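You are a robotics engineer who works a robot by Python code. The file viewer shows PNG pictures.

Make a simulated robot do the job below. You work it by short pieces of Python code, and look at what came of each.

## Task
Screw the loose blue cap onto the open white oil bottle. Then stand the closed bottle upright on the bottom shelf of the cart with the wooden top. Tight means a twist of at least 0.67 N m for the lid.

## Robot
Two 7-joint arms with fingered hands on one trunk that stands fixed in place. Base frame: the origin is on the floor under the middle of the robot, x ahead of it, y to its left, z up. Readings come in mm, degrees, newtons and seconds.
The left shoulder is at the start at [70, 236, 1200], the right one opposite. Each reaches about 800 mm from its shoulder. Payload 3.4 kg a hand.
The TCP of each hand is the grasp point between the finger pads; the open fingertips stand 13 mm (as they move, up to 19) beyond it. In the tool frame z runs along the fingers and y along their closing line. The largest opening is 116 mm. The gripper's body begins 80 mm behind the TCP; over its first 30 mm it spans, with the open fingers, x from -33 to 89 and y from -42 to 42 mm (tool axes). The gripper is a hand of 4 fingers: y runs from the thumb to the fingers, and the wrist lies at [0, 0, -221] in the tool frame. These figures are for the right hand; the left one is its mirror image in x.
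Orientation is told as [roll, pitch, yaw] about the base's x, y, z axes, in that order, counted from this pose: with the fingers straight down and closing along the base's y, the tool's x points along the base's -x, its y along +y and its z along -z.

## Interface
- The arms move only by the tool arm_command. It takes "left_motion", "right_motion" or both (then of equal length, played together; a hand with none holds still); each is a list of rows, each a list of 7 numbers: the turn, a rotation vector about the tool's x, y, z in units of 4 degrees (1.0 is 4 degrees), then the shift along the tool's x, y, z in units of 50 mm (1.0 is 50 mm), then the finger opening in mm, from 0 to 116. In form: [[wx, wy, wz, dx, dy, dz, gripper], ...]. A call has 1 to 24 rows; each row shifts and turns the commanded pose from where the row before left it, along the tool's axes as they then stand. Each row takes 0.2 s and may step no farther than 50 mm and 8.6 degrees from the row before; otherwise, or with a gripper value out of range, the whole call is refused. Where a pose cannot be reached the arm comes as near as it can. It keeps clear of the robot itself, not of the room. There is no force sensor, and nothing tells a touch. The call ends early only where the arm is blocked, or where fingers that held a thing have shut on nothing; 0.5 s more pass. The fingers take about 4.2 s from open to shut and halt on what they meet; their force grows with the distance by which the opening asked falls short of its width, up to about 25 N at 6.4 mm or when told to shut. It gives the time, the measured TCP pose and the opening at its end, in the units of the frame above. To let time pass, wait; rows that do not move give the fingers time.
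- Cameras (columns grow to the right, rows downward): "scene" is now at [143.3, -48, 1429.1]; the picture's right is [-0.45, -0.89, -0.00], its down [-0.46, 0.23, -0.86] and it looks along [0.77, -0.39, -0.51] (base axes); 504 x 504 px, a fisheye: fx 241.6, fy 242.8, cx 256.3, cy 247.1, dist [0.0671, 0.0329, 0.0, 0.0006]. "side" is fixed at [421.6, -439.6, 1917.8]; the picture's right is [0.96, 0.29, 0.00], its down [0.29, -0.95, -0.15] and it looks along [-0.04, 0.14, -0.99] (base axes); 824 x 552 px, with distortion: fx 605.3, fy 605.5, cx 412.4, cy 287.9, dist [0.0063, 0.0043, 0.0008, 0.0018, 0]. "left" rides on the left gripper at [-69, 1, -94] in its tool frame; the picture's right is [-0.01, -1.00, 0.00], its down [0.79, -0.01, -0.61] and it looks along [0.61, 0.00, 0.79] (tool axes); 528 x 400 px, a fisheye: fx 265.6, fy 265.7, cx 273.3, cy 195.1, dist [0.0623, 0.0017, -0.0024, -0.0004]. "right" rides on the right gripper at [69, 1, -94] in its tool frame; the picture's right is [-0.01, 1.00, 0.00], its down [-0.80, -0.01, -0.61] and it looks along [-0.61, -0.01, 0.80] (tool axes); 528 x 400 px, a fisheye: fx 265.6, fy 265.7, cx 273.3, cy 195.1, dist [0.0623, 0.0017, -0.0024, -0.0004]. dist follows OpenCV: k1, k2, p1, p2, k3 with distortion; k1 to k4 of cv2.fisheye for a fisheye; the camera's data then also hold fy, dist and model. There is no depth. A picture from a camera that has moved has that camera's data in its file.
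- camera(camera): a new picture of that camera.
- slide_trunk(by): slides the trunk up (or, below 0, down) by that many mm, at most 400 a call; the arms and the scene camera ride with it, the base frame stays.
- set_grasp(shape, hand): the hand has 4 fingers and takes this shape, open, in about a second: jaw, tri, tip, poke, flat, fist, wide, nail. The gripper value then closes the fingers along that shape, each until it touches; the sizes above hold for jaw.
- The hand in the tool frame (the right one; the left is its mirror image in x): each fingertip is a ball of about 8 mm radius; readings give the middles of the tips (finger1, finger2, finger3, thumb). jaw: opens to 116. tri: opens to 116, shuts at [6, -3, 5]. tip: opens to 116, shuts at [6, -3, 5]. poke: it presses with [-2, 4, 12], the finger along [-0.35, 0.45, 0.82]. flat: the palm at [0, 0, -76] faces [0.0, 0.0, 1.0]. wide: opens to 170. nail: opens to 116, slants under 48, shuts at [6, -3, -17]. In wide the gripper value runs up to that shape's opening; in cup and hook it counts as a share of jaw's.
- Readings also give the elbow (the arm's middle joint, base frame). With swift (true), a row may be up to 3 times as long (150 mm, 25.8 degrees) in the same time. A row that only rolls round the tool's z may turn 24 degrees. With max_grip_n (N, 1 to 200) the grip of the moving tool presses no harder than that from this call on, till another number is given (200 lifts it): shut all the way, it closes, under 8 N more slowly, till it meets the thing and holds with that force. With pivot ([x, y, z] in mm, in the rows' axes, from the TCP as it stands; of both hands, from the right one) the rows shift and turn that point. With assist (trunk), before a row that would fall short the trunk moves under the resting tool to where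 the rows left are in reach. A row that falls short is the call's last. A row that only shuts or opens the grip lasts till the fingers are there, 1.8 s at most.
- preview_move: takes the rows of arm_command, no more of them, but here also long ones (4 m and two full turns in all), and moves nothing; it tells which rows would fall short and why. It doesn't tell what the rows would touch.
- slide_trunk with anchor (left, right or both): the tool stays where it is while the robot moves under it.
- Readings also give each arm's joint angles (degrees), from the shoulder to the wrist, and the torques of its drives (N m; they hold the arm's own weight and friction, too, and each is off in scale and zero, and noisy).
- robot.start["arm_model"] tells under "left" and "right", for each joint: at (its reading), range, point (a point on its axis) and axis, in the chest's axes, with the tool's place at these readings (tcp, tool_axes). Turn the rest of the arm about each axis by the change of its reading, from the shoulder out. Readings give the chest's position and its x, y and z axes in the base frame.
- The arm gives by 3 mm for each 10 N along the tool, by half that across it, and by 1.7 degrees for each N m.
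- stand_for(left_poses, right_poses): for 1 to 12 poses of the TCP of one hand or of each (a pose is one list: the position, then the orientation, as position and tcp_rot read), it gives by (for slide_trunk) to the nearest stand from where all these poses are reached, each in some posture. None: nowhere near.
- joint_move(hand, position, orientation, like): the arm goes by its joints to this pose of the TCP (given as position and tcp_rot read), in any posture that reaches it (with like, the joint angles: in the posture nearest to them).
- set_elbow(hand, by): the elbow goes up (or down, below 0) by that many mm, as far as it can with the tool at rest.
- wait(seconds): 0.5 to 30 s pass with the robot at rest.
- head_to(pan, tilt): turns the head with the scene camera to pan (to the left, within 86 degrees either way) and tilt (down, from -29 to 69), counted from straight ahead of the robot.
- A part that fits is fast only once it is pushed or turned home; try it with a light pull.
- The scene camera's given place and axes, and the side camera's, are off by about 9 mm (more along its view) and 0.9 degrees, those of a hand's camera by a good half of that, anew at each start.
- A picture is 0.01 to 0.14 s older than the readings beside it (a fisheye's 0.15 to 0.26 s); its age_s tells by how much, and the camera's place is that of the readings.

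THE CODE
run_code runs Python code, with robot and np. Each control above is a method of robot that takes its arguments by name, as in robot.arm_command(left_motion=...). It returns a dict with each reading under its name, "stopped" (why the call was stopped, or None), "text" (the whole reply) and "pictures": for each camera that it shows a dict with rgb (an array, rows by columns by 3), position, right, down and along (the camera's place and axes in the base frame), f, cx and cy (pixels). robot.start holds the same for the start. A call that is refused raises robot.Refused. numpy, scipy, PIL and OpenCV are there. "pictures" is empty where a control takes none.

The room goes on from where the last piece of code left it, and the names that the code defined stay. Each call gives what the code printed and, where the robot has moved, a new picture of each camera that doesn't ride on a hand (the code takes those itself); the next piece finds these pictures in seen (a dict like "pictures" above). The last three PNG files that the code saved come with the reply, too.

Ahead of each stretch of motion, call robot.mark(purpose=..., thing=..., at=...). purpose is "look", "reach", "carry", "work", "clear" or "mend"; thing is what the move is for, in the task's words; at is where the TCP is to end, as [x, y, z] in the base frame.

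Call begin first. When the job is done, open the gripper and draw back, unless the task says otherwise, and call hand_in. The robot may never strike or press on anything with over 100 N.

Request:
begin()

```text
The code runs in /workdir/runs/start0.
t: 0.0
left_position: [474.4, -22.3, 1215.1]
left_tcp_rot: [0.0, 0.0, 0.0]
left_grip_width: 115.7
left_shape: jaw
left_fingertips: [[-19.4, 66.9, 4.9], [19.3, 66.3, 5.8], [18.9, -65.6, 5.1], [-19.1, -65.4, 5.4]]
left_joint angles: [130.0, 0.4, -106.3, 58.0, -48.3, 99.2, -34.8]
left_joint torques: [8.42, 2.38, 4.08, -2.51, -0.06, -0.09, 0.02]
left_elbow: [283.2, 211.8, 1369.8]
right_position: [335.7, -461.1, 1190.9]
right_tcp_rot: [0.0, -0.1, 0.2]
right_grip_width: 115.9
right_shape: jaw
right_fingertips: [[18.8, 65.8, 4.2], [-19.3, 66.3, 4.8], [-18.2, -66.5, 5.5], [19.2, -66.7, 5.1]]
right_joint angles: [22.4, 130.1, -11.9, 102.9, -50.8, 94.9, 92.3]
right_joint torques: [2.8, 8.47, 5.7, -3.88, 0.07, -0.07, -0.07]
right_elbow: [29.5, -449.3, 1367.1]
trunk travel left (down, up): [-707.0, 233.0]
chest position: [2.1, -1.7, 1200.0]
chest axes: [[1.0, 0.0004, -0.0021], [-0.0004, 1.0, 0.0017], [0.0021, -0.0017, 1.0]]
head pan, tilt: [-26.8, 30.7]
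at 0 s; pictures: scene, side
```

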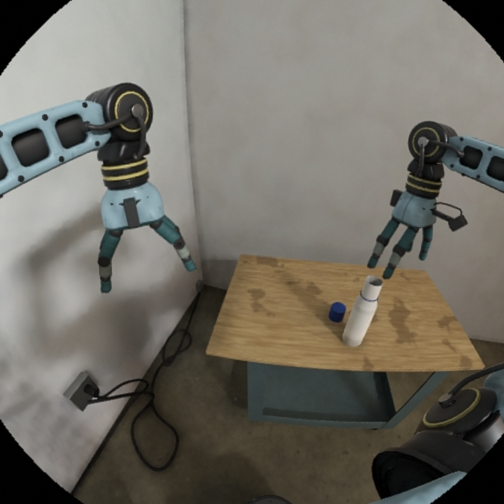

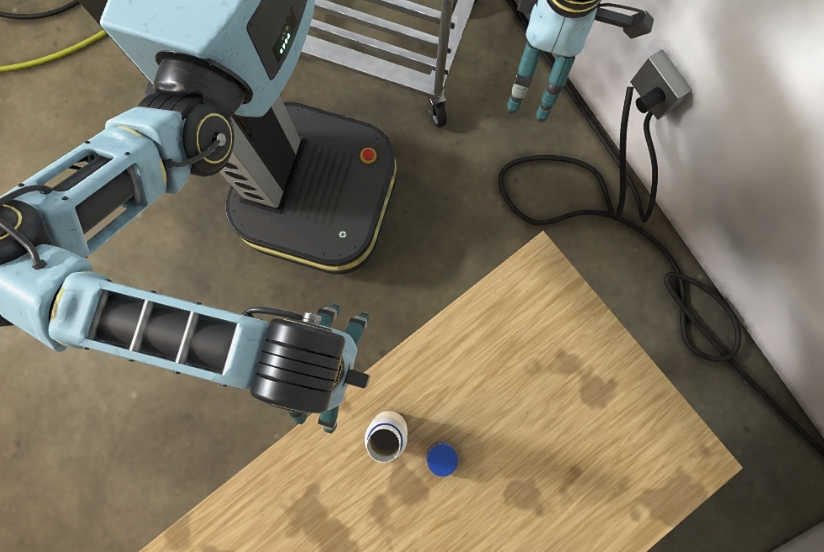

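```python
import json, cv2
from PIL import Image
s=robot.start
print(s.keys())
print(s['text'])
print(json.dumps(s['arm_model'],default=lambda o:np.array(o).tolist()))
for k,p in s['pictures'].items():
    print(k,{a:(b if a!='rgb' else b.shape) for a,b in p.items()})
im=s['pictures']['scene']['rgb']
Image.fromarray(im[230:470,190:504]).resize((314*4,240*4),Image.LANCZOS).save('a.png')
im=s['pictures']['side']['rgb']
Image.fromarray(im[380:500,330:500]).resize((170*6,120*6),Image.LANCZOS).save('b.png')
```

```text
dict_keys(['stopped', 'text', 't', 'left_position', 'left_tcp_rot', 'left_grip_width', 'left_shape', 'left_fingertips', 'left_joint angles', 'left_joint torques', 'left_elbow', 'right_position', 'right_tcp_rot', 'right_grip_width', 'right_shape', 'right_fingertips', 'right_joint angles', 'right_joint torques', 'right_elbow', 'trunk travel left (down, up)', 'chest position', 'chest axes', 'head pan, tilt', 'pictures', 'arm_model'])
t: 0.0
left_position: [474.4, -22.3, 1215.1]
left_tcp_rot: [0.0, 0.0, 0.0]
left_grip_width: 115.7
left_shape: jaw
left_fingertips: [[-19.4, 66.9, 4.9], [19.3, 66.3, 5.8], [18.9, -65.6, 5.1], [-19.1, -65.4, 5.4]]
left_joint angles: [130.0, 0.4, -106.3, 58.0, -48.3, 99.2, -34.8]
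left_joint torques: [8.42, 2.38, 4.08, -2.51, -0.06, -0.09, 0.02]
left_elbow: [283.2, 211.8, 1369.8]
right_position: [335.7, -461.1, 1190.9]
right_tcp_rot: [0.0, -0.1, 0.2]
right_grip_width: 115.9
right_shape: jaw
right_fingertips: [[18.8, 65.8, 4.2], [-19.3, 66.3, 4.8], [-18.2, -66.5, 5.5], [19.2, -66.7, 5.1]]
right_joint angles: [22.4, 130.1, -11.9, 102.9, -50.8, 94.9, 92.3]
right_joint torques: [2.8, 8.47, 5.7, -3.88, 0.07, -0.07, -0.07]
right_elbow: [29.5, -449.3, 1367.1]
trunk travel left (down, up): [-707.0, 233.0]
chest position: [2.1, -1.7, 1200.0]
chest axes: [[1.0, 0.0004, -0.0021], [-0.0004, 1.0, 0.0017], [0.0021, -0.0017, 1.0]]
head pan, tilt: [-26.8, 30.7]
{"left": {"at": [130.0, 0.4, -106.31, 57.99, -48.3, 99.22, -34.76], "range": [[-66.0, 170.0], [-23.0, 147.0], [-147.0, 147.0], [2.0, 144.0], [-164.0, 164.0], [-115.0, 115.0], [-172.0, 172.0]], "point": [[67.5, 171.2, -0.1], [67.5, 238.1, -0.2], [130.3, 238.7, 52.7], [282.0, 212.7, 170.1], [352.5, 148.9, 204.9], [468.7, -18.2, 238.8], [468.9, -18.4, 183.8]], "axis": [[0.0, -1.0, 0.0017], [-0.6444, 0.0013, 0.7647], [-0.7647, -0.008, -0.6443], [0.6169, 0.2797, -0.7356], [-0.5632, 0.8098, -0.1644], [0.8208, 0.5711, 0.0013], [-0.0035, 0.0027, 1.0]], "slides": [false, false, false, false, false, false, false], "tcp": [469.5, -18.8, 17.4], "tool_axes": [[-1.0, -0.0012, -0.0035], [-0.0012, 1.0, -0.0028], [0.0035, -0.0027, -1.0]]}, "right": {"at": [22.37, 130.07, -11.93, 102.94, -50.78, 94.89, 92.34], "range": [[-66.0, 170.0], [-23.0, 147.0], [-147.0, 147.0], [2.0, 144.0], [-164.0, 164.0], [-115.0, 115.0], [-172.0, 172.0]], "point": [[67.5, -167.2, 0.5], [67.5, -234.1, 0.6], [47.3, -296.8, 49.5], [27.8, -446.9, 170.2], [123.8, -465.1, 196.9], [329.2, -456.4, 215.3], [329.4, -456.6, 160.3]], "axis": [[0.0, -1.0, 0.0017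], [-0.924, -0.0006, -0.3824], [-0.2462, -0.7642, 0.5961], [-0.0952, 0.6311, 0.7698], [0.9952, 0.0418, 0.0888], [-0.0417, 0.9991, -0.0028], [0.0036, -0.0027, -1.0]], "slides": [false, false, false, false, false, false, false], "tcp": [330.0, -457.0, -6.1], "tool_axes": [[-1.0, -0.0008, -0.0036], [-0.0008, 1.0, -0.0027], [0.0036, -0.0027, -1.0]]}}
scene {'position': array([ 143.3,  -48. , 1429.1]), 'right': array([-4.512e-01, -8.924e-01, -5.000e-04]), 'down': array([-0.4572,  0.2317, -0.8587]), 'along': array([ 0.7664, -0.3872, -0.5125]), 'f': 241.6, 'cx': 256.3, 'cy': 247.1, 'fy': 242.8, 'dist': array([0.0671, 0.0329, 0.    , 0.0006]), 'model': 'fisheye', 'age_s': 0.222, 'rgb': (504, 504, 3)}
right {'position': array([ 265.9, -461.3, 1286.1]), 'right': array([0.007 , 1.    , 0.0013]), 'down': array([ 0.7961, -0.0064,  0.6052]), 'along': array([ 0.6051, -0.0031, -0.7961]), 'f': 265.6, 'cx': 273.3, 'cy': 195.1, 'fy': 265.7, 'dist': array([ 0.0623,  0.0017, -0.0024, -0.0004]), 'model': 'fisheye', 'age_s': 0.22, 'rgb': (400, 528, 3)}
left {'position': array([ 543.5,  -21.6, 1309. ]), 'right': array([ 1.170e-02, -9.999e-01,  1.000e-04]), 'down': array([-0.7951, -0.0093,  0.6064]), 'along': array([-0.6064, -0.0072, -0.7952]), 'f': 265.6, 'cx': 273.3, 'cy': 195.1, 'fy': 265.7, 'dist': array([ 0.0623,  0.0017, -0.0024, -0.0004]), 'model': 'fisheye', 'age_s': 0.233, 'rgb': (400, 528, 3)}
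side {'position': array([ 421.6, -439.6, 1917.8]), 'right': array([0.9561, 0.2931, 0.    ]), 'down': array([ 0.2899, -0.9456, -0.1474]), 'along': array([-0.0432,  0.141 , -0.9891]), 'f': 605.3, 'cx': 412.4, 'cy': 287.9, 'fy': 605.5, 'dist': array([0.0063, 0.0043, 0.0008, 0.0018, 0.    ]), 'model': 'radial', 'age_s': 0.091, 'rgb': (552, 824, 3)}
at 0 s; pictures: a.png, b.png
```

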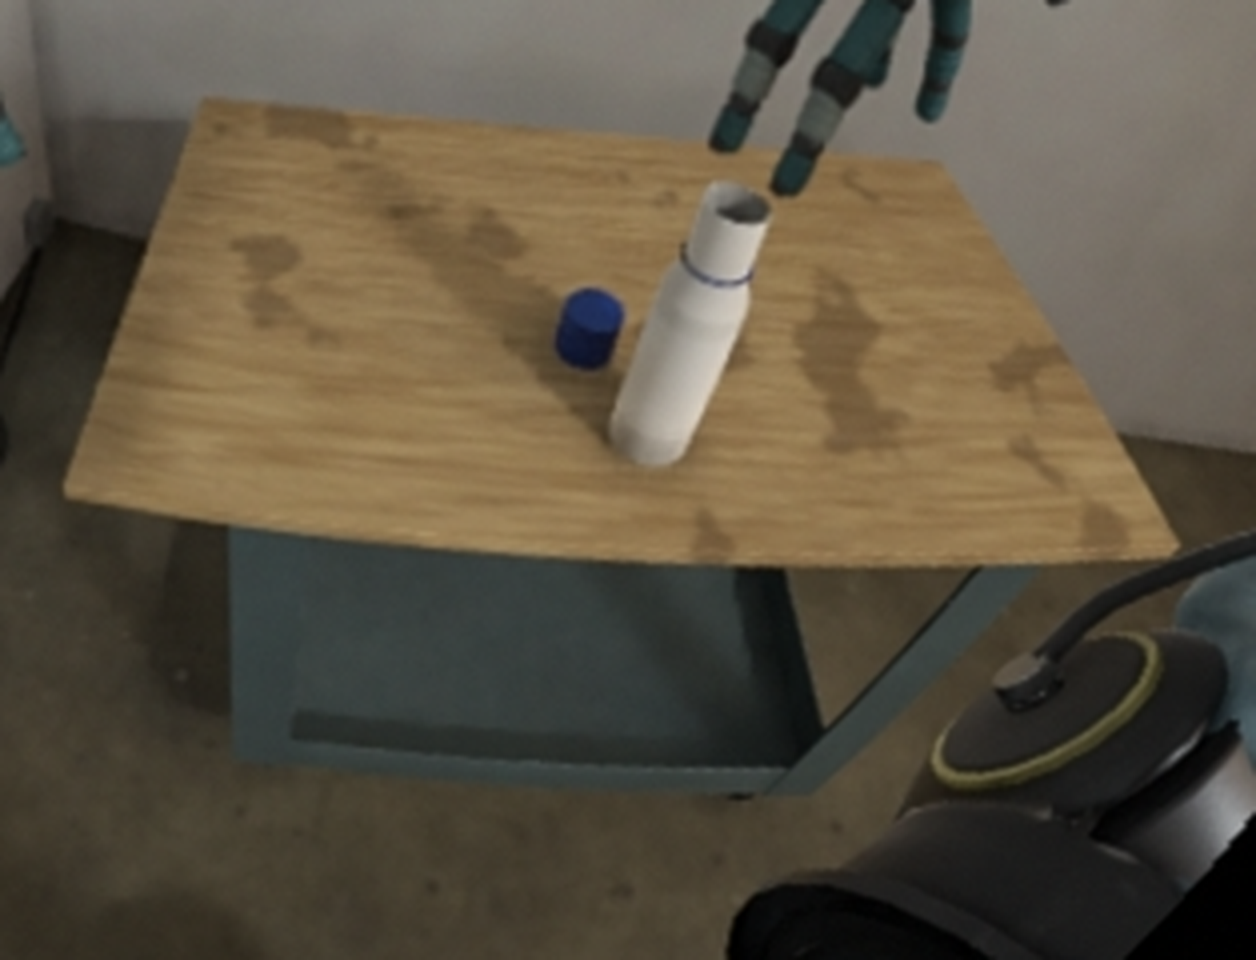

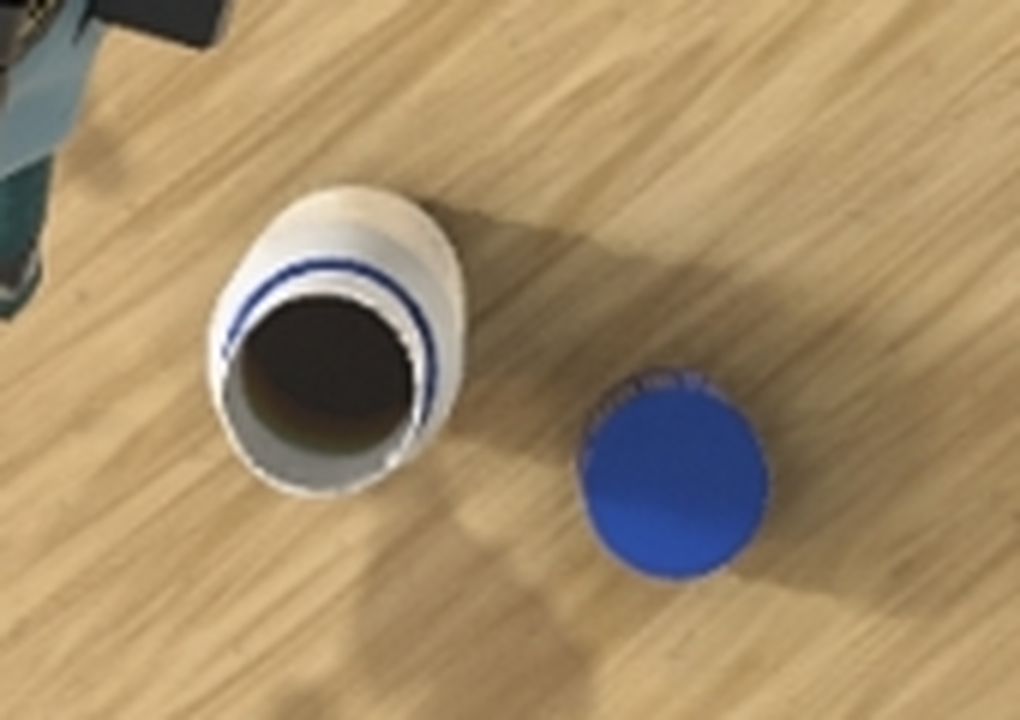

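```python
from scipy.spatial.transform import Rotation as Rot
from scipy.optimize import least_squares
def Kof(p): return np.array([[p['f'],0,p['cx']],[0,p.get('fy',p['f']),p['cy']],[0,0,1.]])
def Rof(p):
    R=np.array([p['right'],p['down'],p['along']]).T
    u,_,vt=np.linalg.svd(R); return u@vt
def ray(p,uv):
    uv=np.array(uv,float).reshape(-1,1,2)
    if p['model']=='fisheye': n=cv2.fisheye.undistortPoints(uv,Kof(p),np.array(p['dist'],float))
    else: n=cv2.undistortPoints(uv,Kof(p),np.array(p['dist'],float))
    n=n.reshape(-1,2); d=np.c_[n,np.ones(len(n))]@Rof(p).T
    d/=np.linalg.norm(d,axis=1)[:,None]
    return d if len(d)>1 else d[0]
def proj(p,X):
    X=np.array(X,float).reshape(-1,3)
    c=(X-p['position'])@Rof(p)
    if p['model']=='fisheye':
        r=np.hypot(c[:,0],c[:,1])+1e-12; th=np.arctan2(r,c[:,2]); k=p['dist']
        td=th*(1+k[0]*th**2+k[1]*th**4+k[2]*th**6+k[3]*th**8)
        uv=np.c_[p['f']*td*c[:,0]/r+p['cx'],p['fy']*td*c[:,1]/r+p['cy']]
    else:
        uv=cv2.projectPoints(c,np.zeros(3),np.zeros(3),Kof(p),np.array(p['dist'],float))[0].reshape(-1,2)
    return uv if len(uv)>1 else uv[0]
def tri(obs):
    A=np.zeros((3,3));b=np.zeros(3)
    for p,uv in obs:
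        d=ray(p,uv);M=np.eye(3)-np.outer(d,d);A+=M;b+=M@p['position']
    X=np.linalg.solve(A,b)
    res=[np.linalg.norm(np.cross(X-p['position'],ray(p,uv))) for p,uv in obs]
    return X.round(1),np.round(res,1)
def onz(p,uv,z):
    d=ray(p,uv); return p['position']+d*((z-p['position'][2])/d[...,2])[...,None]
def crop(p,x0,y0,x1,y1,k,name):
    im=p['rgb'] if isinstance(p,dict) else p
    Image.fromarray(im[y0:y1,x0:x1]).resize(((x1-x0)*k,(y1-y0)*k),Image.LANCZOS).save(name)
P0=s['pictures']
crop(P0['right'],0,0,528,400,2,'a.png')
crop(P0['left'],0,0,528,400,2,'b.png')
sc,sd=P0['scene'],P0['side']
def A(x,y): return (190+(x+.5)/4-.5,230+(y+.5)/4-.5)
def B(x,y): return (330+(x+.5)/6-.5,380+(y+.5)/6-.5)
print('mouth',tri([(sc,A(737,204)),(sd,B(320,393))]))
print('cap top',tri([(sc,A(594,310)),(sd,B(675,483))]))
print('corner1',tri([(sc,A(65,487)),(sd,(544,231))]))
print('corner2',tri([(sc,A(203,98)),(sd,(742,466))]))
```

```text
mouth (array([ 413.9, -536.8, 1049.6]), array([5.5, 5.5]))
cap top (array([ 515.5, -551.5,  859.3]), array([7.3, 7.3]))
corner1 (array([ 577.7, -107.1,  826.8]), array([4.8, 4.8]))
corner2 (array([1015.4, -411.2,  827.2]), array([5., 5.]))
at 0 s; pictures: a.png, b.png
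```

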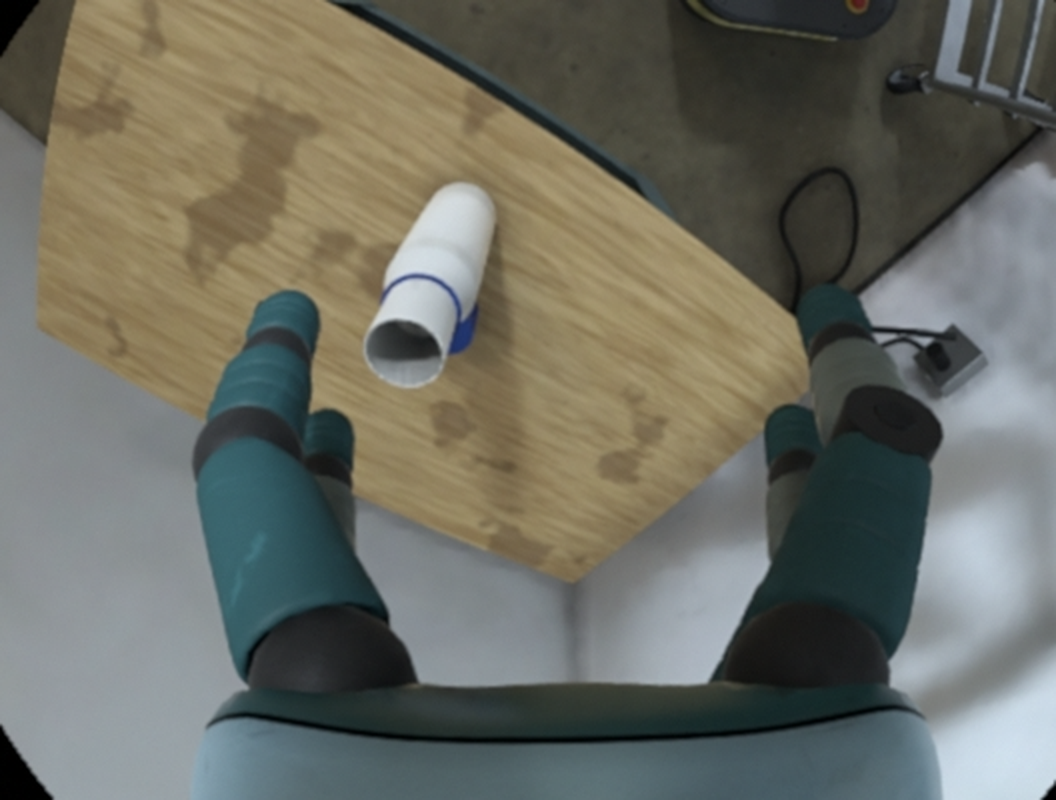

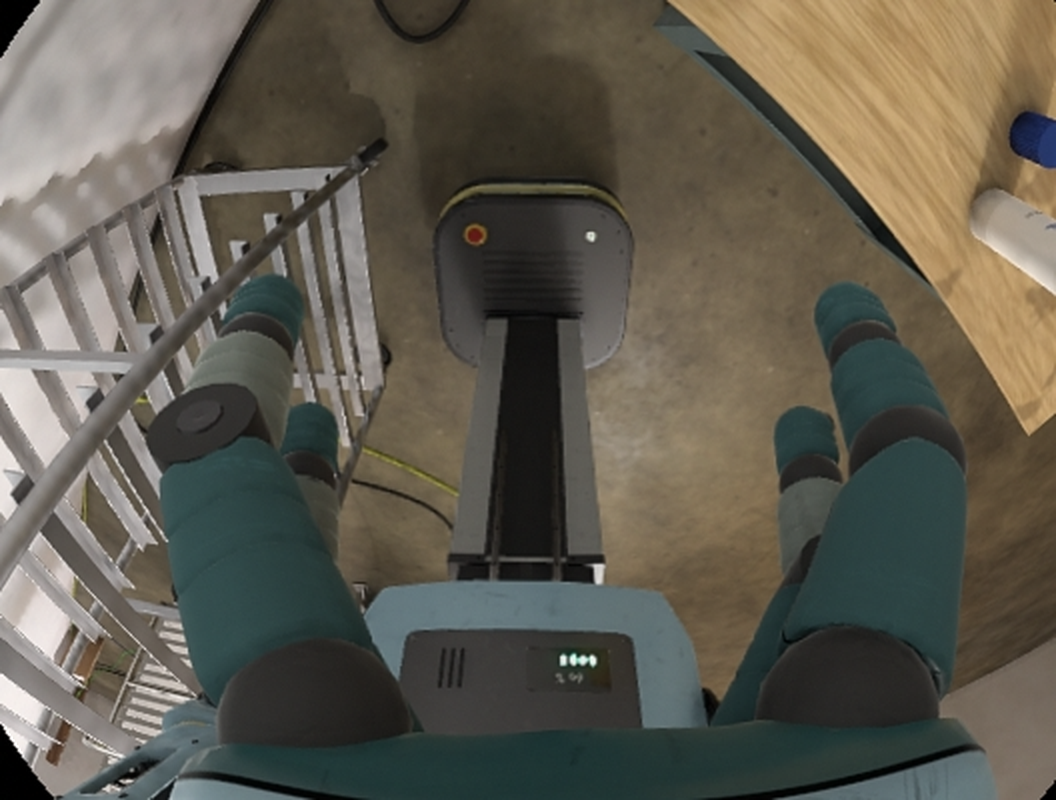

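```python
R0=np.diag([-1.,1,-1])
def Rtool(rpy): return Rot.from_euler('xyz',rpy,degrees=True).as_matrix()@R0
def rpy_of(R): return Rot.from_matrix(R@R0.T).as_euler('xyz',degrees=True)
def tips(r,h):
    return np.array(r[h+'_position'])+np.array(r[h+'_fingertips'])@Rtool(r[h+'_tcp_rot']).T
def view(p,box,k,name,pts=None,lines=None,grid=0,gamma=1.0):
    x0,y0,x1,y1=box
    im=p['rgb'][y0:y1,x0:x1]
    if gamma!=1: im=(255*(im/255.)**gamma).astype(np.uint8)
    im=np.array(Image.fromarray(im).resize(((x1-x0)*k,(y1-y0)*k),Image.BICUBIC))
    def T(uv): return (int(round((uv[0]-x0+.5)*k-.5)),int(round((uv[1]-y0+.5)*k-.5)))
    if grid:
        for x in range((x0//grid+1)*grid,x1,grid):
            u=T((x,0))[0]; cv2.line(im,(u,0),(u,8),(255,255,0),1); cv2.putText(im,str(x),(u-12,20),0,.4,(255,255,0),1)
        for y in range((y0//grid+1)*grid,y1,grid):
            v=T((0,y))[1]; cv2.line(im,(0,v),(8,v),(255,255,0),1); cv2.putText(im,str(y),(10,v+4),0,.4,(255,255,0),1)
    if pts is not None:
        for uv in np.array(proj(p,pts)).reshape(-1,2):
            if np.all(np.abs(uv)<5000): cv2.drawMarker(im,T(uv),(255,0,0),cv2.MARKER_CROSS,10,1)
    if lines is not None:
        for L in lines:
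            uv=np.array(proj(p,L)).reshape(-1,2)
            uv=np.clip(uv,-3000,3000)
            cv2.polylines(im,[np.array([T(a) for a in uv],np.int32)],False,(255,0,0),1,cv2.LINE_AA)
    if name: Image.fromarray(im).save(name)
    return im
T=np.r_[tips(s,'left'),tips(s,'right')]
view(sc,(60,200,504,440),3,'a.png',T,grid=20)
view(sd,(270,50,600,480),3,'b.png',T,grid=20)
view(P0['right'],(0,0,528,320),3,'c.png',tips(s,'right'),grid=20)
```

```text
at 0 s; pictures: a.png, b.png, c.png
```

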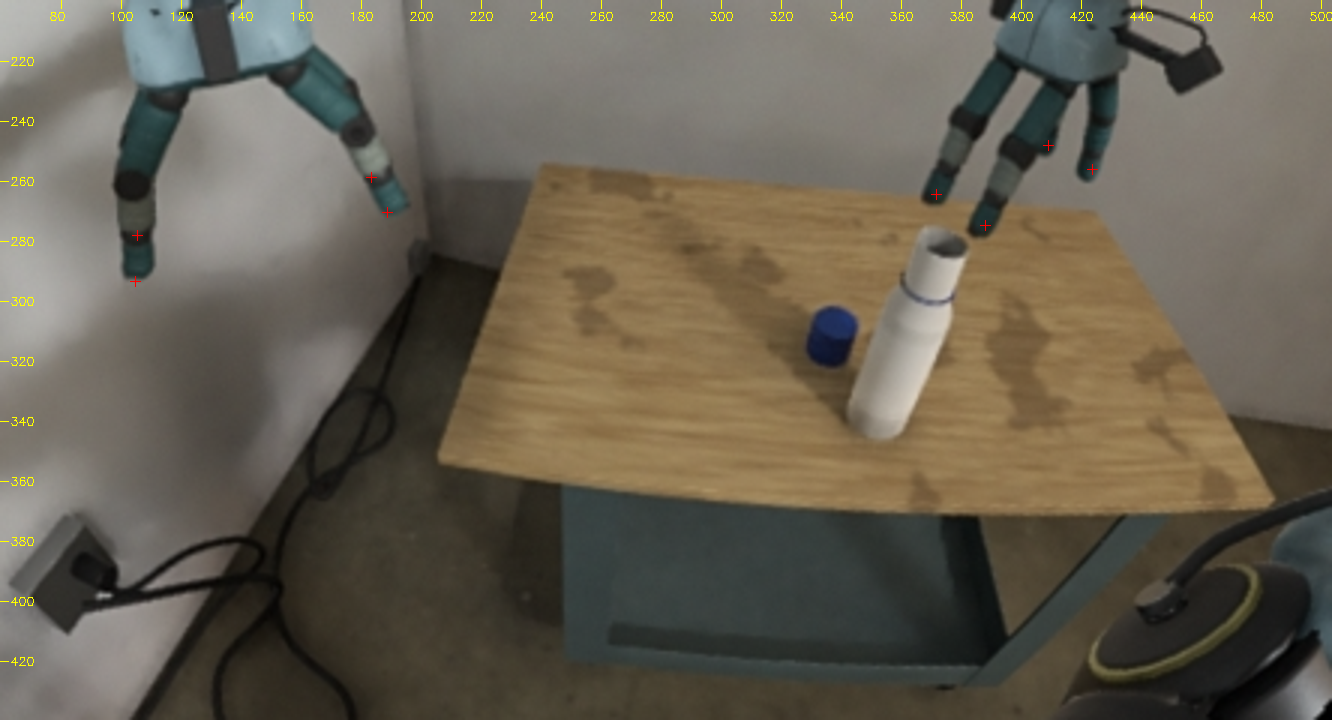

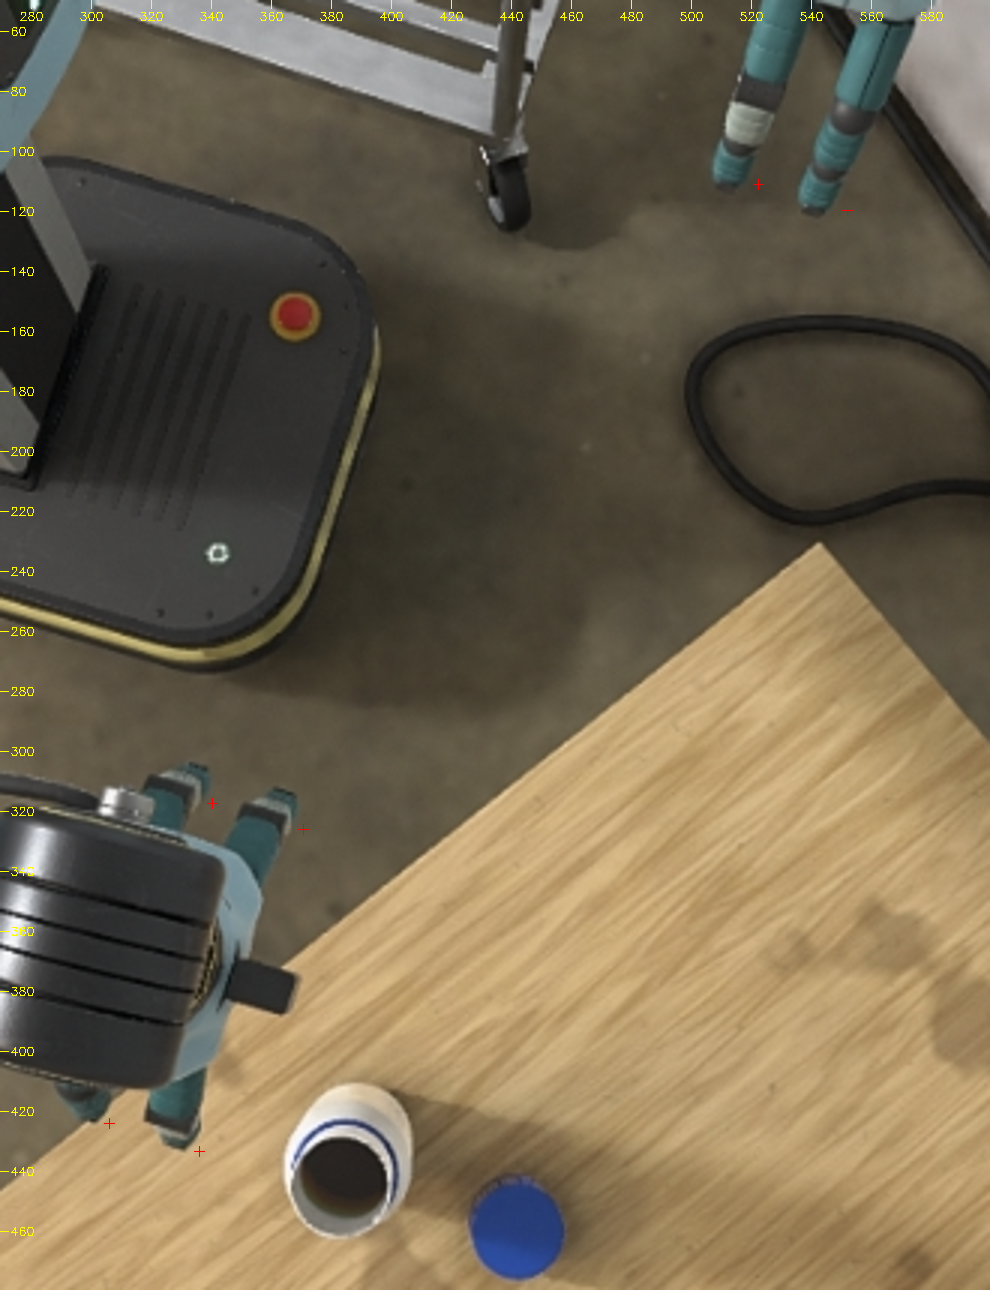

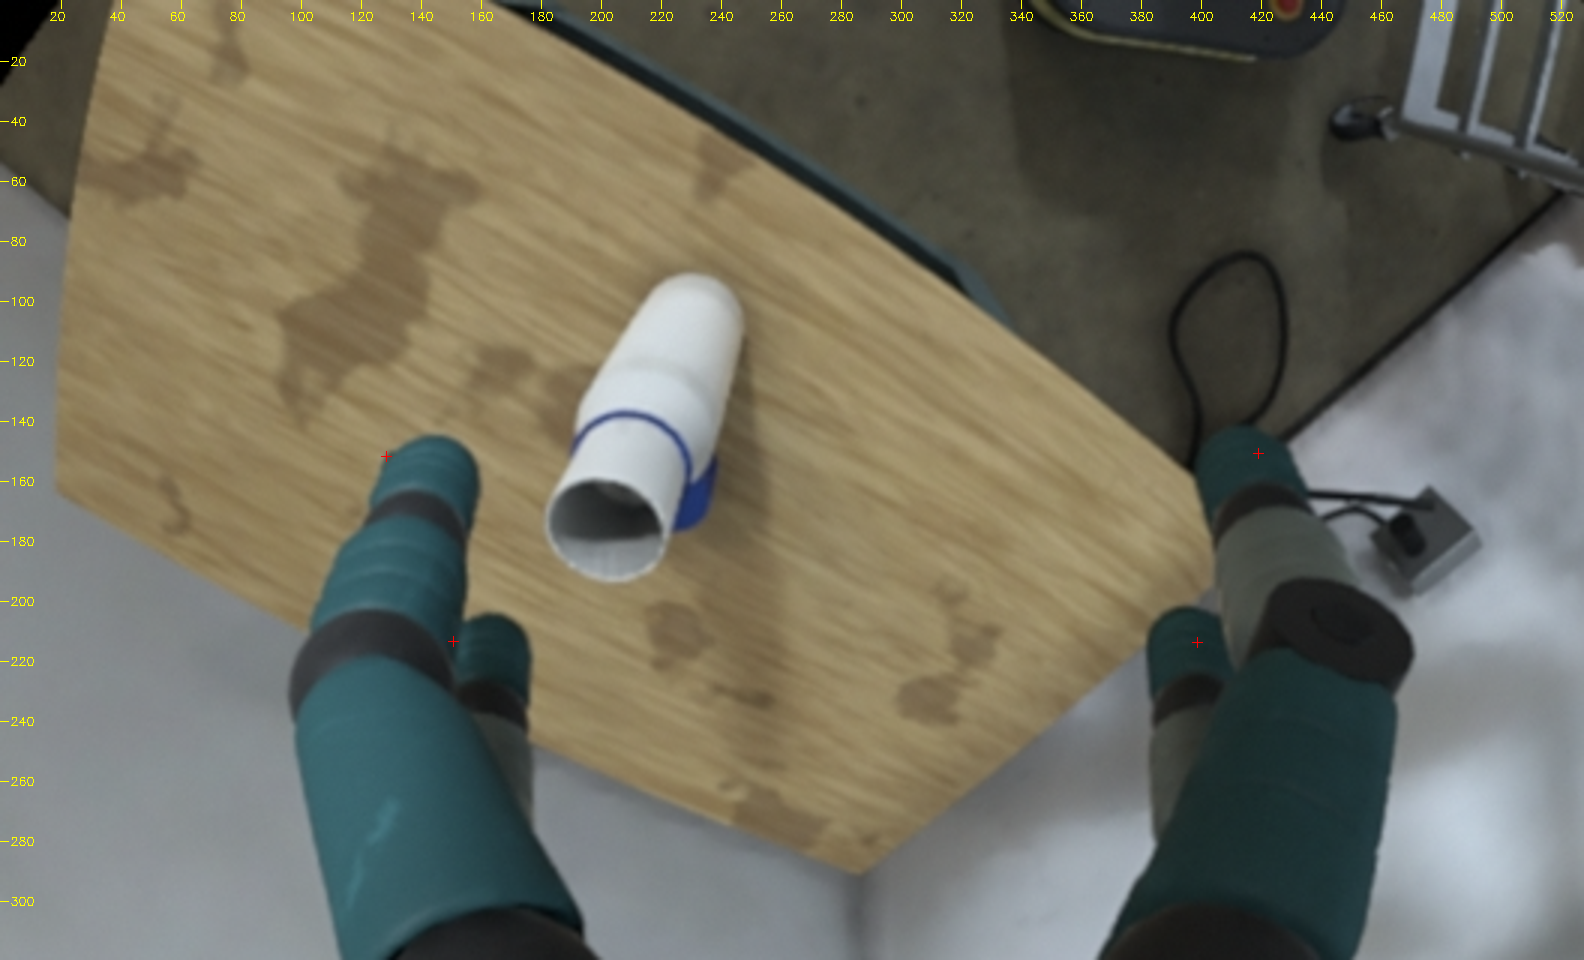

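```python
AM=s['arm_model']
def fk(h,q,chest=(2.1,-1.7,1200.),CA=None,full=False):
    m=AM[h]; R=np.eye(3); t=np.zeros(3); pts=[];axs=[]
    for i in range(7):
        p=np.array(m['point'][i]);a=np.array(m['axis'][i]);a=a/np.linalg.norm(a)
        pts.append(R@p+t);axs.append(R@a)
        Ri=cv2.Rodrigues(a*np.radians(q[i]-m['at'][i]))[0]
        t=R@(p-Ri@p)+t; R=R@Ri
    CA=np.array(s['chest axes']).T if CA is None else np.array(CA).T
    P=CA@(R@np.array(m['tcp'])+t)+chest; RR=CA@R@np.array(m['tool_axes']).T
    if full: return P,RR,np.array(pts)@CA.T+chest,np.array(axs)@CA.T
    return P,RR
for h in('left','right'):
    print(fk(h,s[h+'_joint angles'],full=True)[::2],s[h+'_position'],s[h+'_elbow'])
r=robot.preview_move(right_motion=[[0,0,0,-3.6,-1.8,1.8,80],[0,0,-8,0,0,5,80]])
print(r)
view(sc,(230,340,480,450),6,'a.png',grid=10,gamma=.6)
view(P0['left'],(310,0,528,240),5,'b.png',grid=10,gamma=.7)
view(P0['right'],(150,0,360,200),6,'c.png',grid=10,gamma=.8)
```

```text
(array([ 471.62217623,  -20.4557319 , 1216.38305279]), array([[  69.53131   ,  169.52717   , 1200.04929   ],
       [  69.50434   ,  236.42734   , 1200.06302   ],
       [ 132.41519   ,  236.96253   , 1252.83216   ],
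       [ 284.36905047,  210.82223282, 1369.87307621],
       [ 354.95393495,  146.97518946, 1404.41487141],
       [ 471.2533311 ,  -20.16308176, 1437.78561861],
       [ 471.34622354,  -20.28672694, 1382.78490805]])) [474.4, -22.3, 1215.1] [283.2, 211.8, 1369.8]
(array([ 332.33890217, -458.76200365, 1192.94146975]), array([[  69.66793   , -168.87385   , 1200.07401   ],
       [  69.69490719, -235.77402   , 1200.06027999],
       [  49.58457968, -298.53758568, 1248.91596863],
       [  30.30357545, -448.77895674, 1369.47596553],
       [ 126.32296508, -467.01233286, 1396.08440343],
       [ 331.73711384, -458.33897895, 1414.34331428],
       [ 331.88788002, -458.4950152 , 1359.34281426]])) [335.7, -461.1, 1190.9] [29.5, -449.3, 1367.1]
{'stopped': None, 'text': 'right hand would fall short: row 2 (row 2: joint 1 at its end (1 is at the shoulder); short by 58.0 mm and 7.0 degrees; another posture of the arm reaches the last pose; with assist the robot looks for a place from which the rows are in reach)\nright fingertips at the last pose, as now bent (base frame): [[463.0, -504.0, 847.0], [495.0, -484.0, 847.0], [565.0, -596.0, 847.0], [533.0, -616.0, 847.0]]', 'right hand would fall short': 'row 2 (row 2: joint 1 at its end (1 is at the shoulder); short by 58.0 mm and 7.0 degrees; another posture of the arm reaches the last pose; with assist the robot looks for a place from which the rows are in reach)', 'right fingertips at the last pose, as now bent (base frame)': [[463.0, -504.0, 847.0], [495.0, -484.0, 847.0], [565.0, -596.0, 847.0], [533.0, -616.0, 847.0]], 'pictures': {}}
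at 0 s; pictures: scene, side, a.png, b.png, c.png
```

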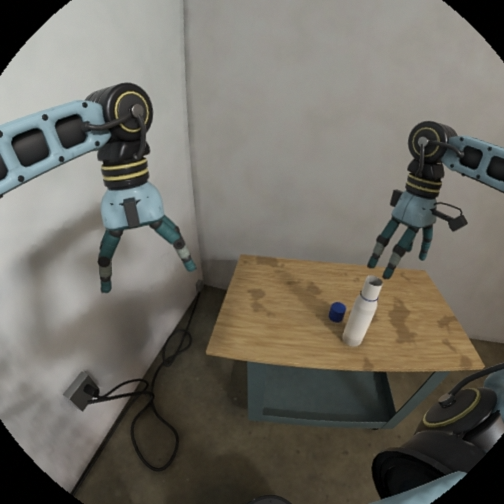

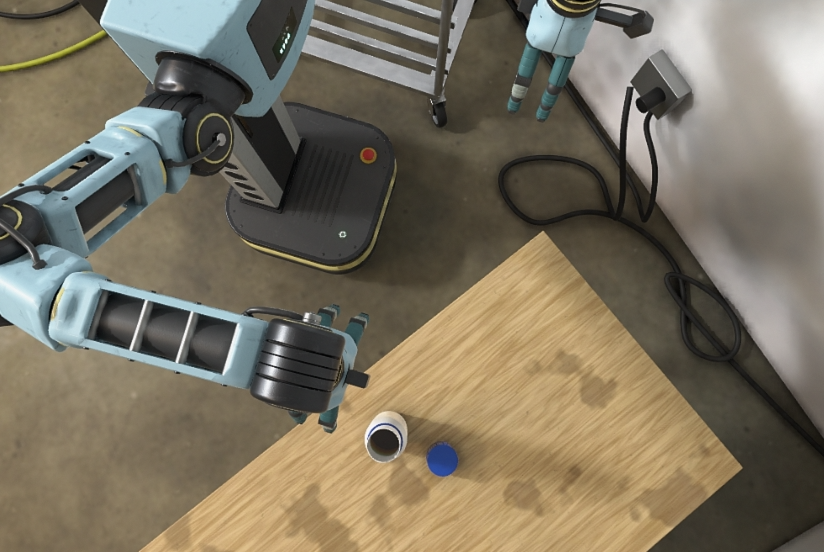

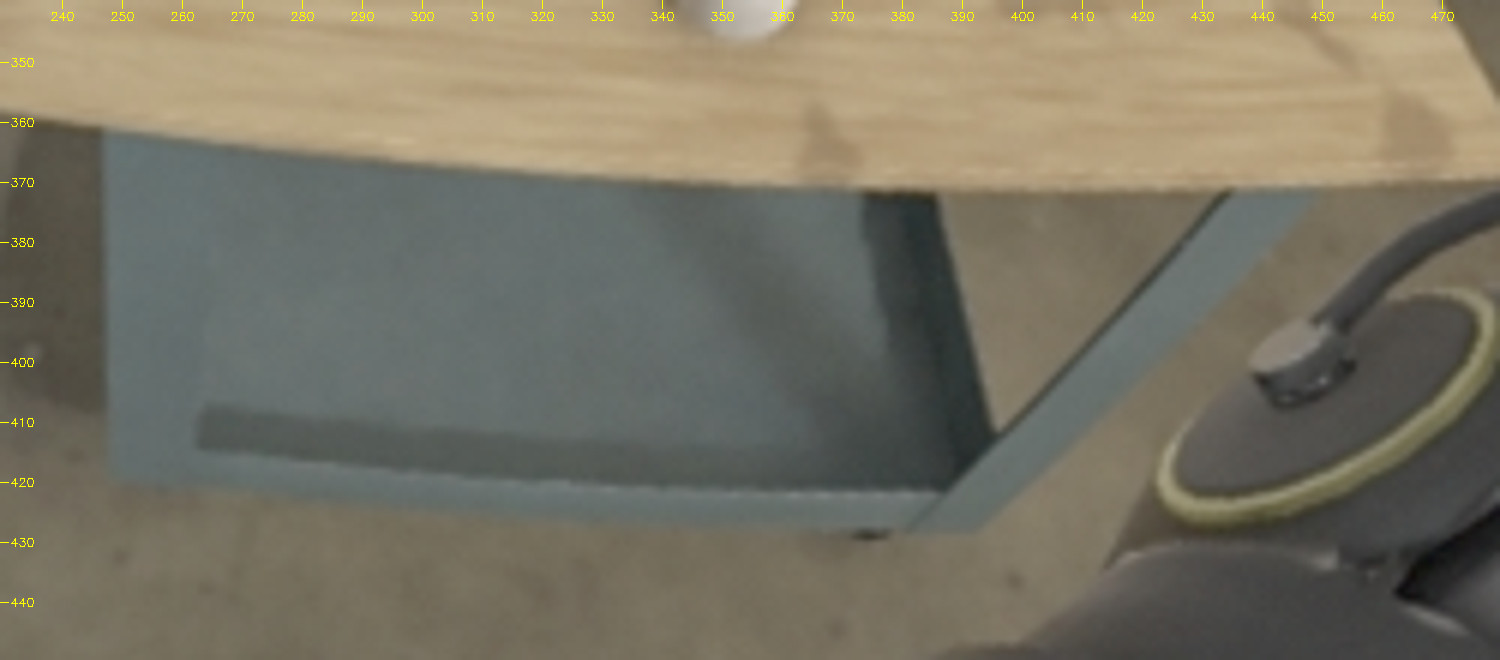

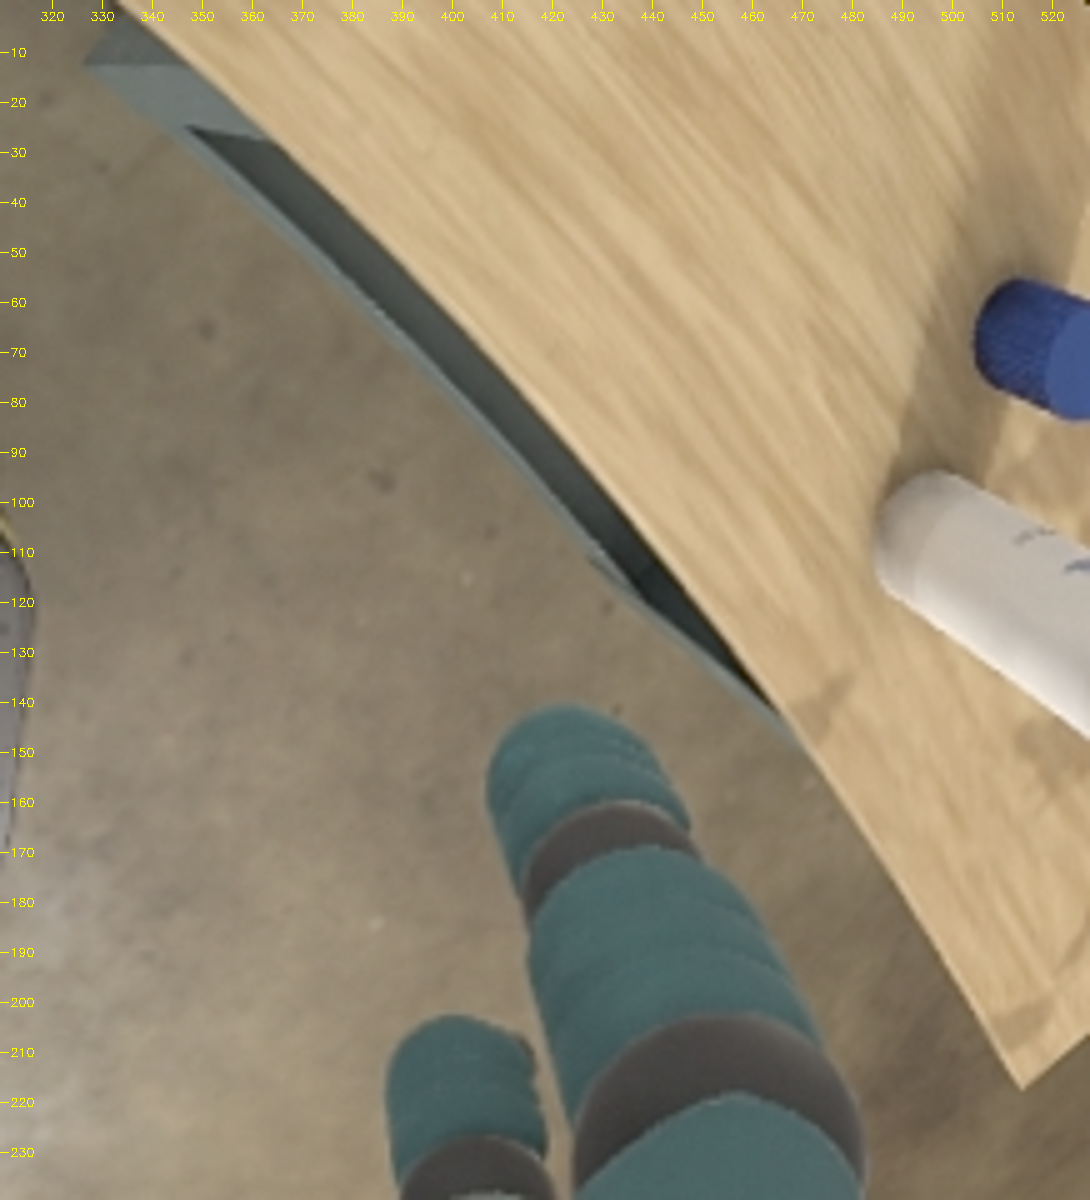

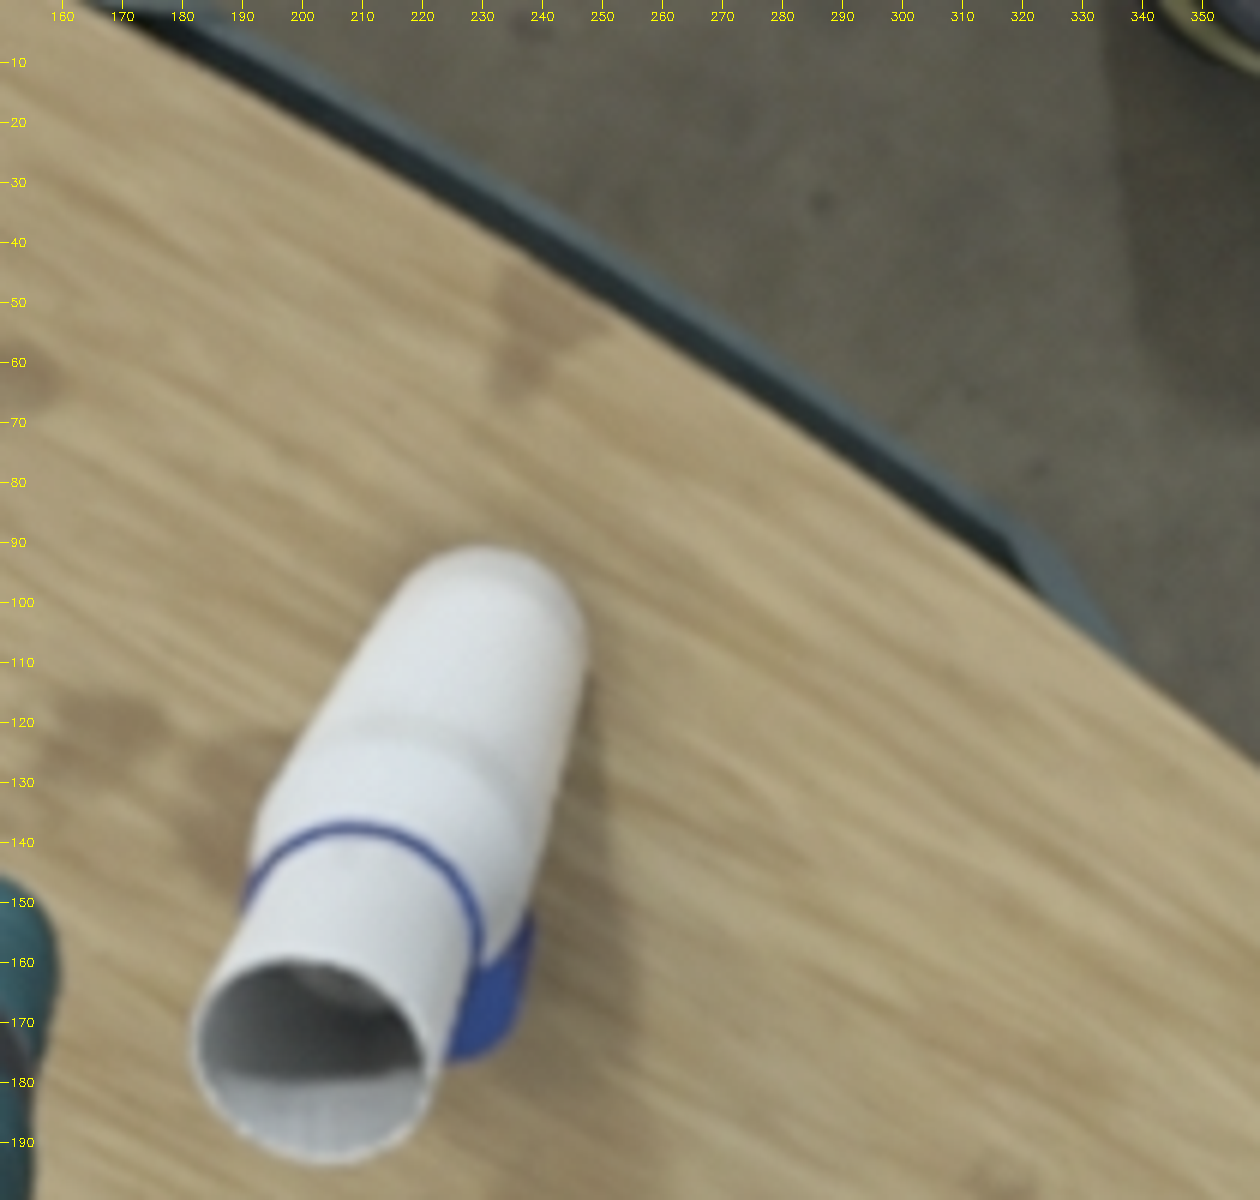

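```python
CAL={k:np.zeros(6) for k in('scene','side','left','right')}
def cal(p,c):
    R=Rof(p); R2=R@cv2.Rodrigues(np.radians(c[3:]))[0]
    q=dict(p); q['position']=np.array(p['position'])+R@c[:3]
    q['right'],q['down'],q['along']=R2.T
    return q
V={'sc0':('scene',sc),'sd0':('side',sd),'r0':('right',P0['right']),'l0':('left',P0['left'])}
def C(n): return cal(V[n][1],CAL[V[n][0]])
def Z(x,y,x0,y0,k): return (x0+(x+.5)/k-.5,y0+(y+.5)/k-.5)
obs={
 'mouth':[('sc0',A(737,204)),('sd0',B(320,393)),('r0',Z(312,1061,150,0,6))],
 'cap':[('sc0',A(594,310)),('sd0',B(675,483))],
 'c1':[('sc0',A(64,487)),('sd0',Z(821,542,270,50,3))],
 'c2':[('sc0',A(203,98)),('sd0',(742,466)),('r0',Z(861,875,0,0,3))],
 'c3':[('sc0',A(941,161)),('r0',Z(55,491,0,0,3))],
 'c4':[('sc0',A(1180,545)),('l0',Z(1024,1089,310,0,5))],
 'estop':[('sd0',Z(295,315,270,50,3)),('l0',Z(475,235,0,0,2))],
 'led':[('sd0',Z(218,552,270,50,3)),('l0',Z(591,236,0,0,2))],
 'f1':[('sd0',Z(406,483,270,50,3)),('l0',Z(207,329,310,0,5)),('r0',Z(1038,468,150,0,6))],
 'f2':[('l0',Z(383,481,310,0,5)),('r0',Z(822,203,150,0,6))],
 'legL':[('sc0',Z(110,480,230,340,6)),('l0',Z(82,65,310,0,5))],
 'lipL':[('sc0',Z(195,451,230,340,6)),('l0',Z(184,125,310,0,5)),('r0',Z(1005,538,150,0,6))],
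}
obs['f1']=obs['f1'][1:]
TL,TR=tips(s,'left'),tips(s,'right')
fixed=[('sd0',TL[3],Z(729,171,270,50,3)),('sd0',TL[2],Z(815,198,270,50,3)),
       ('sc0',TR[1],Z(936,192,60,200,3)),('sc0',TR[0],Z(982,224,60,200,3)),('sc0',TR[3],Z(1088,169,60,200,3))]
print(TL,TR)
fixed[0]=('sd0',TL[2],fixed[0][2]);fixed[1]=('sd0',TL[3],fixed[1][2])
names=list(obs); cams=list(CAL)
X0=np.array([tri([(C(v),uv) for v,uv in obs[n]])[0] for n in names])
def res(x):
    cs={k:x[6*i:6*i+6] for i,k in enumerate(cams)}; X=x[25:].reshape(-1,3); zt=x[24]
    P={v:cal(V[v][1],cs[V[v][0]]) for v in V}; r=[]
    for n,Xi in zip(names,X):
        for v,uv in obs[n]: r+=list((proj(P[v],Xi)-uv)/.5)
        if n in('c1','c2','c3','c4'): r.append((Xi[2]-zt)/.5)
        if n in('f1','f2'): r.append(Xi[2]/2)
    for v,Xi,uv in fixed: r+=list((proj(P[v],Xi)-uv)/2.5)
    for k in cams:
        sg=np.array([5,5,8,.5,.5,.5])*(0.55 if k in('left','right') else 1); r+=list(cs[k]/sg)
    return np.array(r)
o=least_squares(res,np.r_[np.zeros(24),825,X0.ravel()],loss='soft_l1')
for i,k in enumerate(cams): CAL[k]=o.x[6*i:6*i+6]; print(k,CAL[k].round(2))
ZT=o.x[24];print(ZT,o.cost)
PT=dict(zip(names,o.x[25:].reshape(-1,3)))
for n in names: print(n,PT[n].round(1),[ (proj(C(v),PT[n])-uv).round(1) for v,uv in obs[n]])
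def rect(p,z,x0=0,x1=1050,y0=-1200,y1=-80,st=1.5):
    xs=np.arange(x0,x1,st);ys=np.arange(y1,y0,-st);XX,YY=np.meshgrid(xs,ys)
    uv=proj(p,np.c_[XX.ravel(),YY.ravel(),np.full(XX.size,z)]).astype(np.float32)
    return cv2.remap(p['rgb'],uv[:,0].reshape(XX.shape),uv[:,1].reshape(XX.shape),cv2.INTER_CUBIC)
ims=[rect(C(v),ZT) for v in V]
Image.fromarray(np.vstack([np.hstack(ims[:2]),np.hstack(ims[2:])])).save('a.png')
```

```text
[[ 493.8   44.6 1210.2]
 [ 455.1   44.  1209.3]
 [ 455.5  -87.9 1210. ]
 [ 493.5  -87.7 1209.7]] [[ 316.67778864 -395.36599943 1186.66719422]
 [ 354.77680036 -394.73300521 1186.13369215]
 [ 354.14158897 -527.53603159 1185.43177335]
 [ 316.74187379 -527.86658297 1185.76649746]]
scene [-15.64   1.01 -32.93  -1.83  -0.14  -2.76]
side [  0.38   1.16 -37.77  -1.35   0.68  -0.54]
left [ -7.68  -1.2  -64.41   1.64  -0.85  -1.2 ]
right [ -0.98 -15.15   0.97   1.09  -3.34  -6.08]
692.3707430227696 182.294951624438
mouth [ 429.9 -572.6 1013.2] [array([ 0.5, -0.1]), array([0.1, 0.1]), array([ 0.1, -0.1])]
cap [ 545.6 -596.7  781.9] [array([-0.4, -0.1]), array([-0.2,  0.1])]
c1 [621.3 -88.6 692.4] [array([-0.1,  0.5]), array([0.1, 0.2])]
c2 [1139.  -435.7  692.3] [array([0.1, 0.3]), array([-0., -0.]), array([-0.1,  0.4])]
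c3 [  651.9 -1516.4   692.4] [array([  0.8, -12.2]), array([ 0.6, -0.1])]
c4 [   23.3 -1030.4   692.3] [array([-0.4,  0.3]), array([0.7, 0.5])]
estop [  77.8  216.1 -114.8] [array([-0.2, -0.5]), array([ 0.9, -1. ])]
led [ 101.4 -103.8   -4.7] [array([0.2, 0.4]), array([-0.7,  2.3])]
f1 [ 4.807e+02 -3.614e+02  4.000e-01] [array([  0. , -13.7]), array([ 0. , -1.7])]
f2 [ 297.3 -543.8    0.9] [array([-6., -5.]), array([-0.7, -0.5])]
legL [ 682.7 -296.2 -461.2] [array([-0.2,  0.1]), array([0.2, 0. ])]
lipL [ 609.8 -366.6 -242.3] [array([ 0.2, -0. ]), array([-2.5,  0.6]), array([-0.5,  1.1])]
at 0 s; pictures: a.png
```

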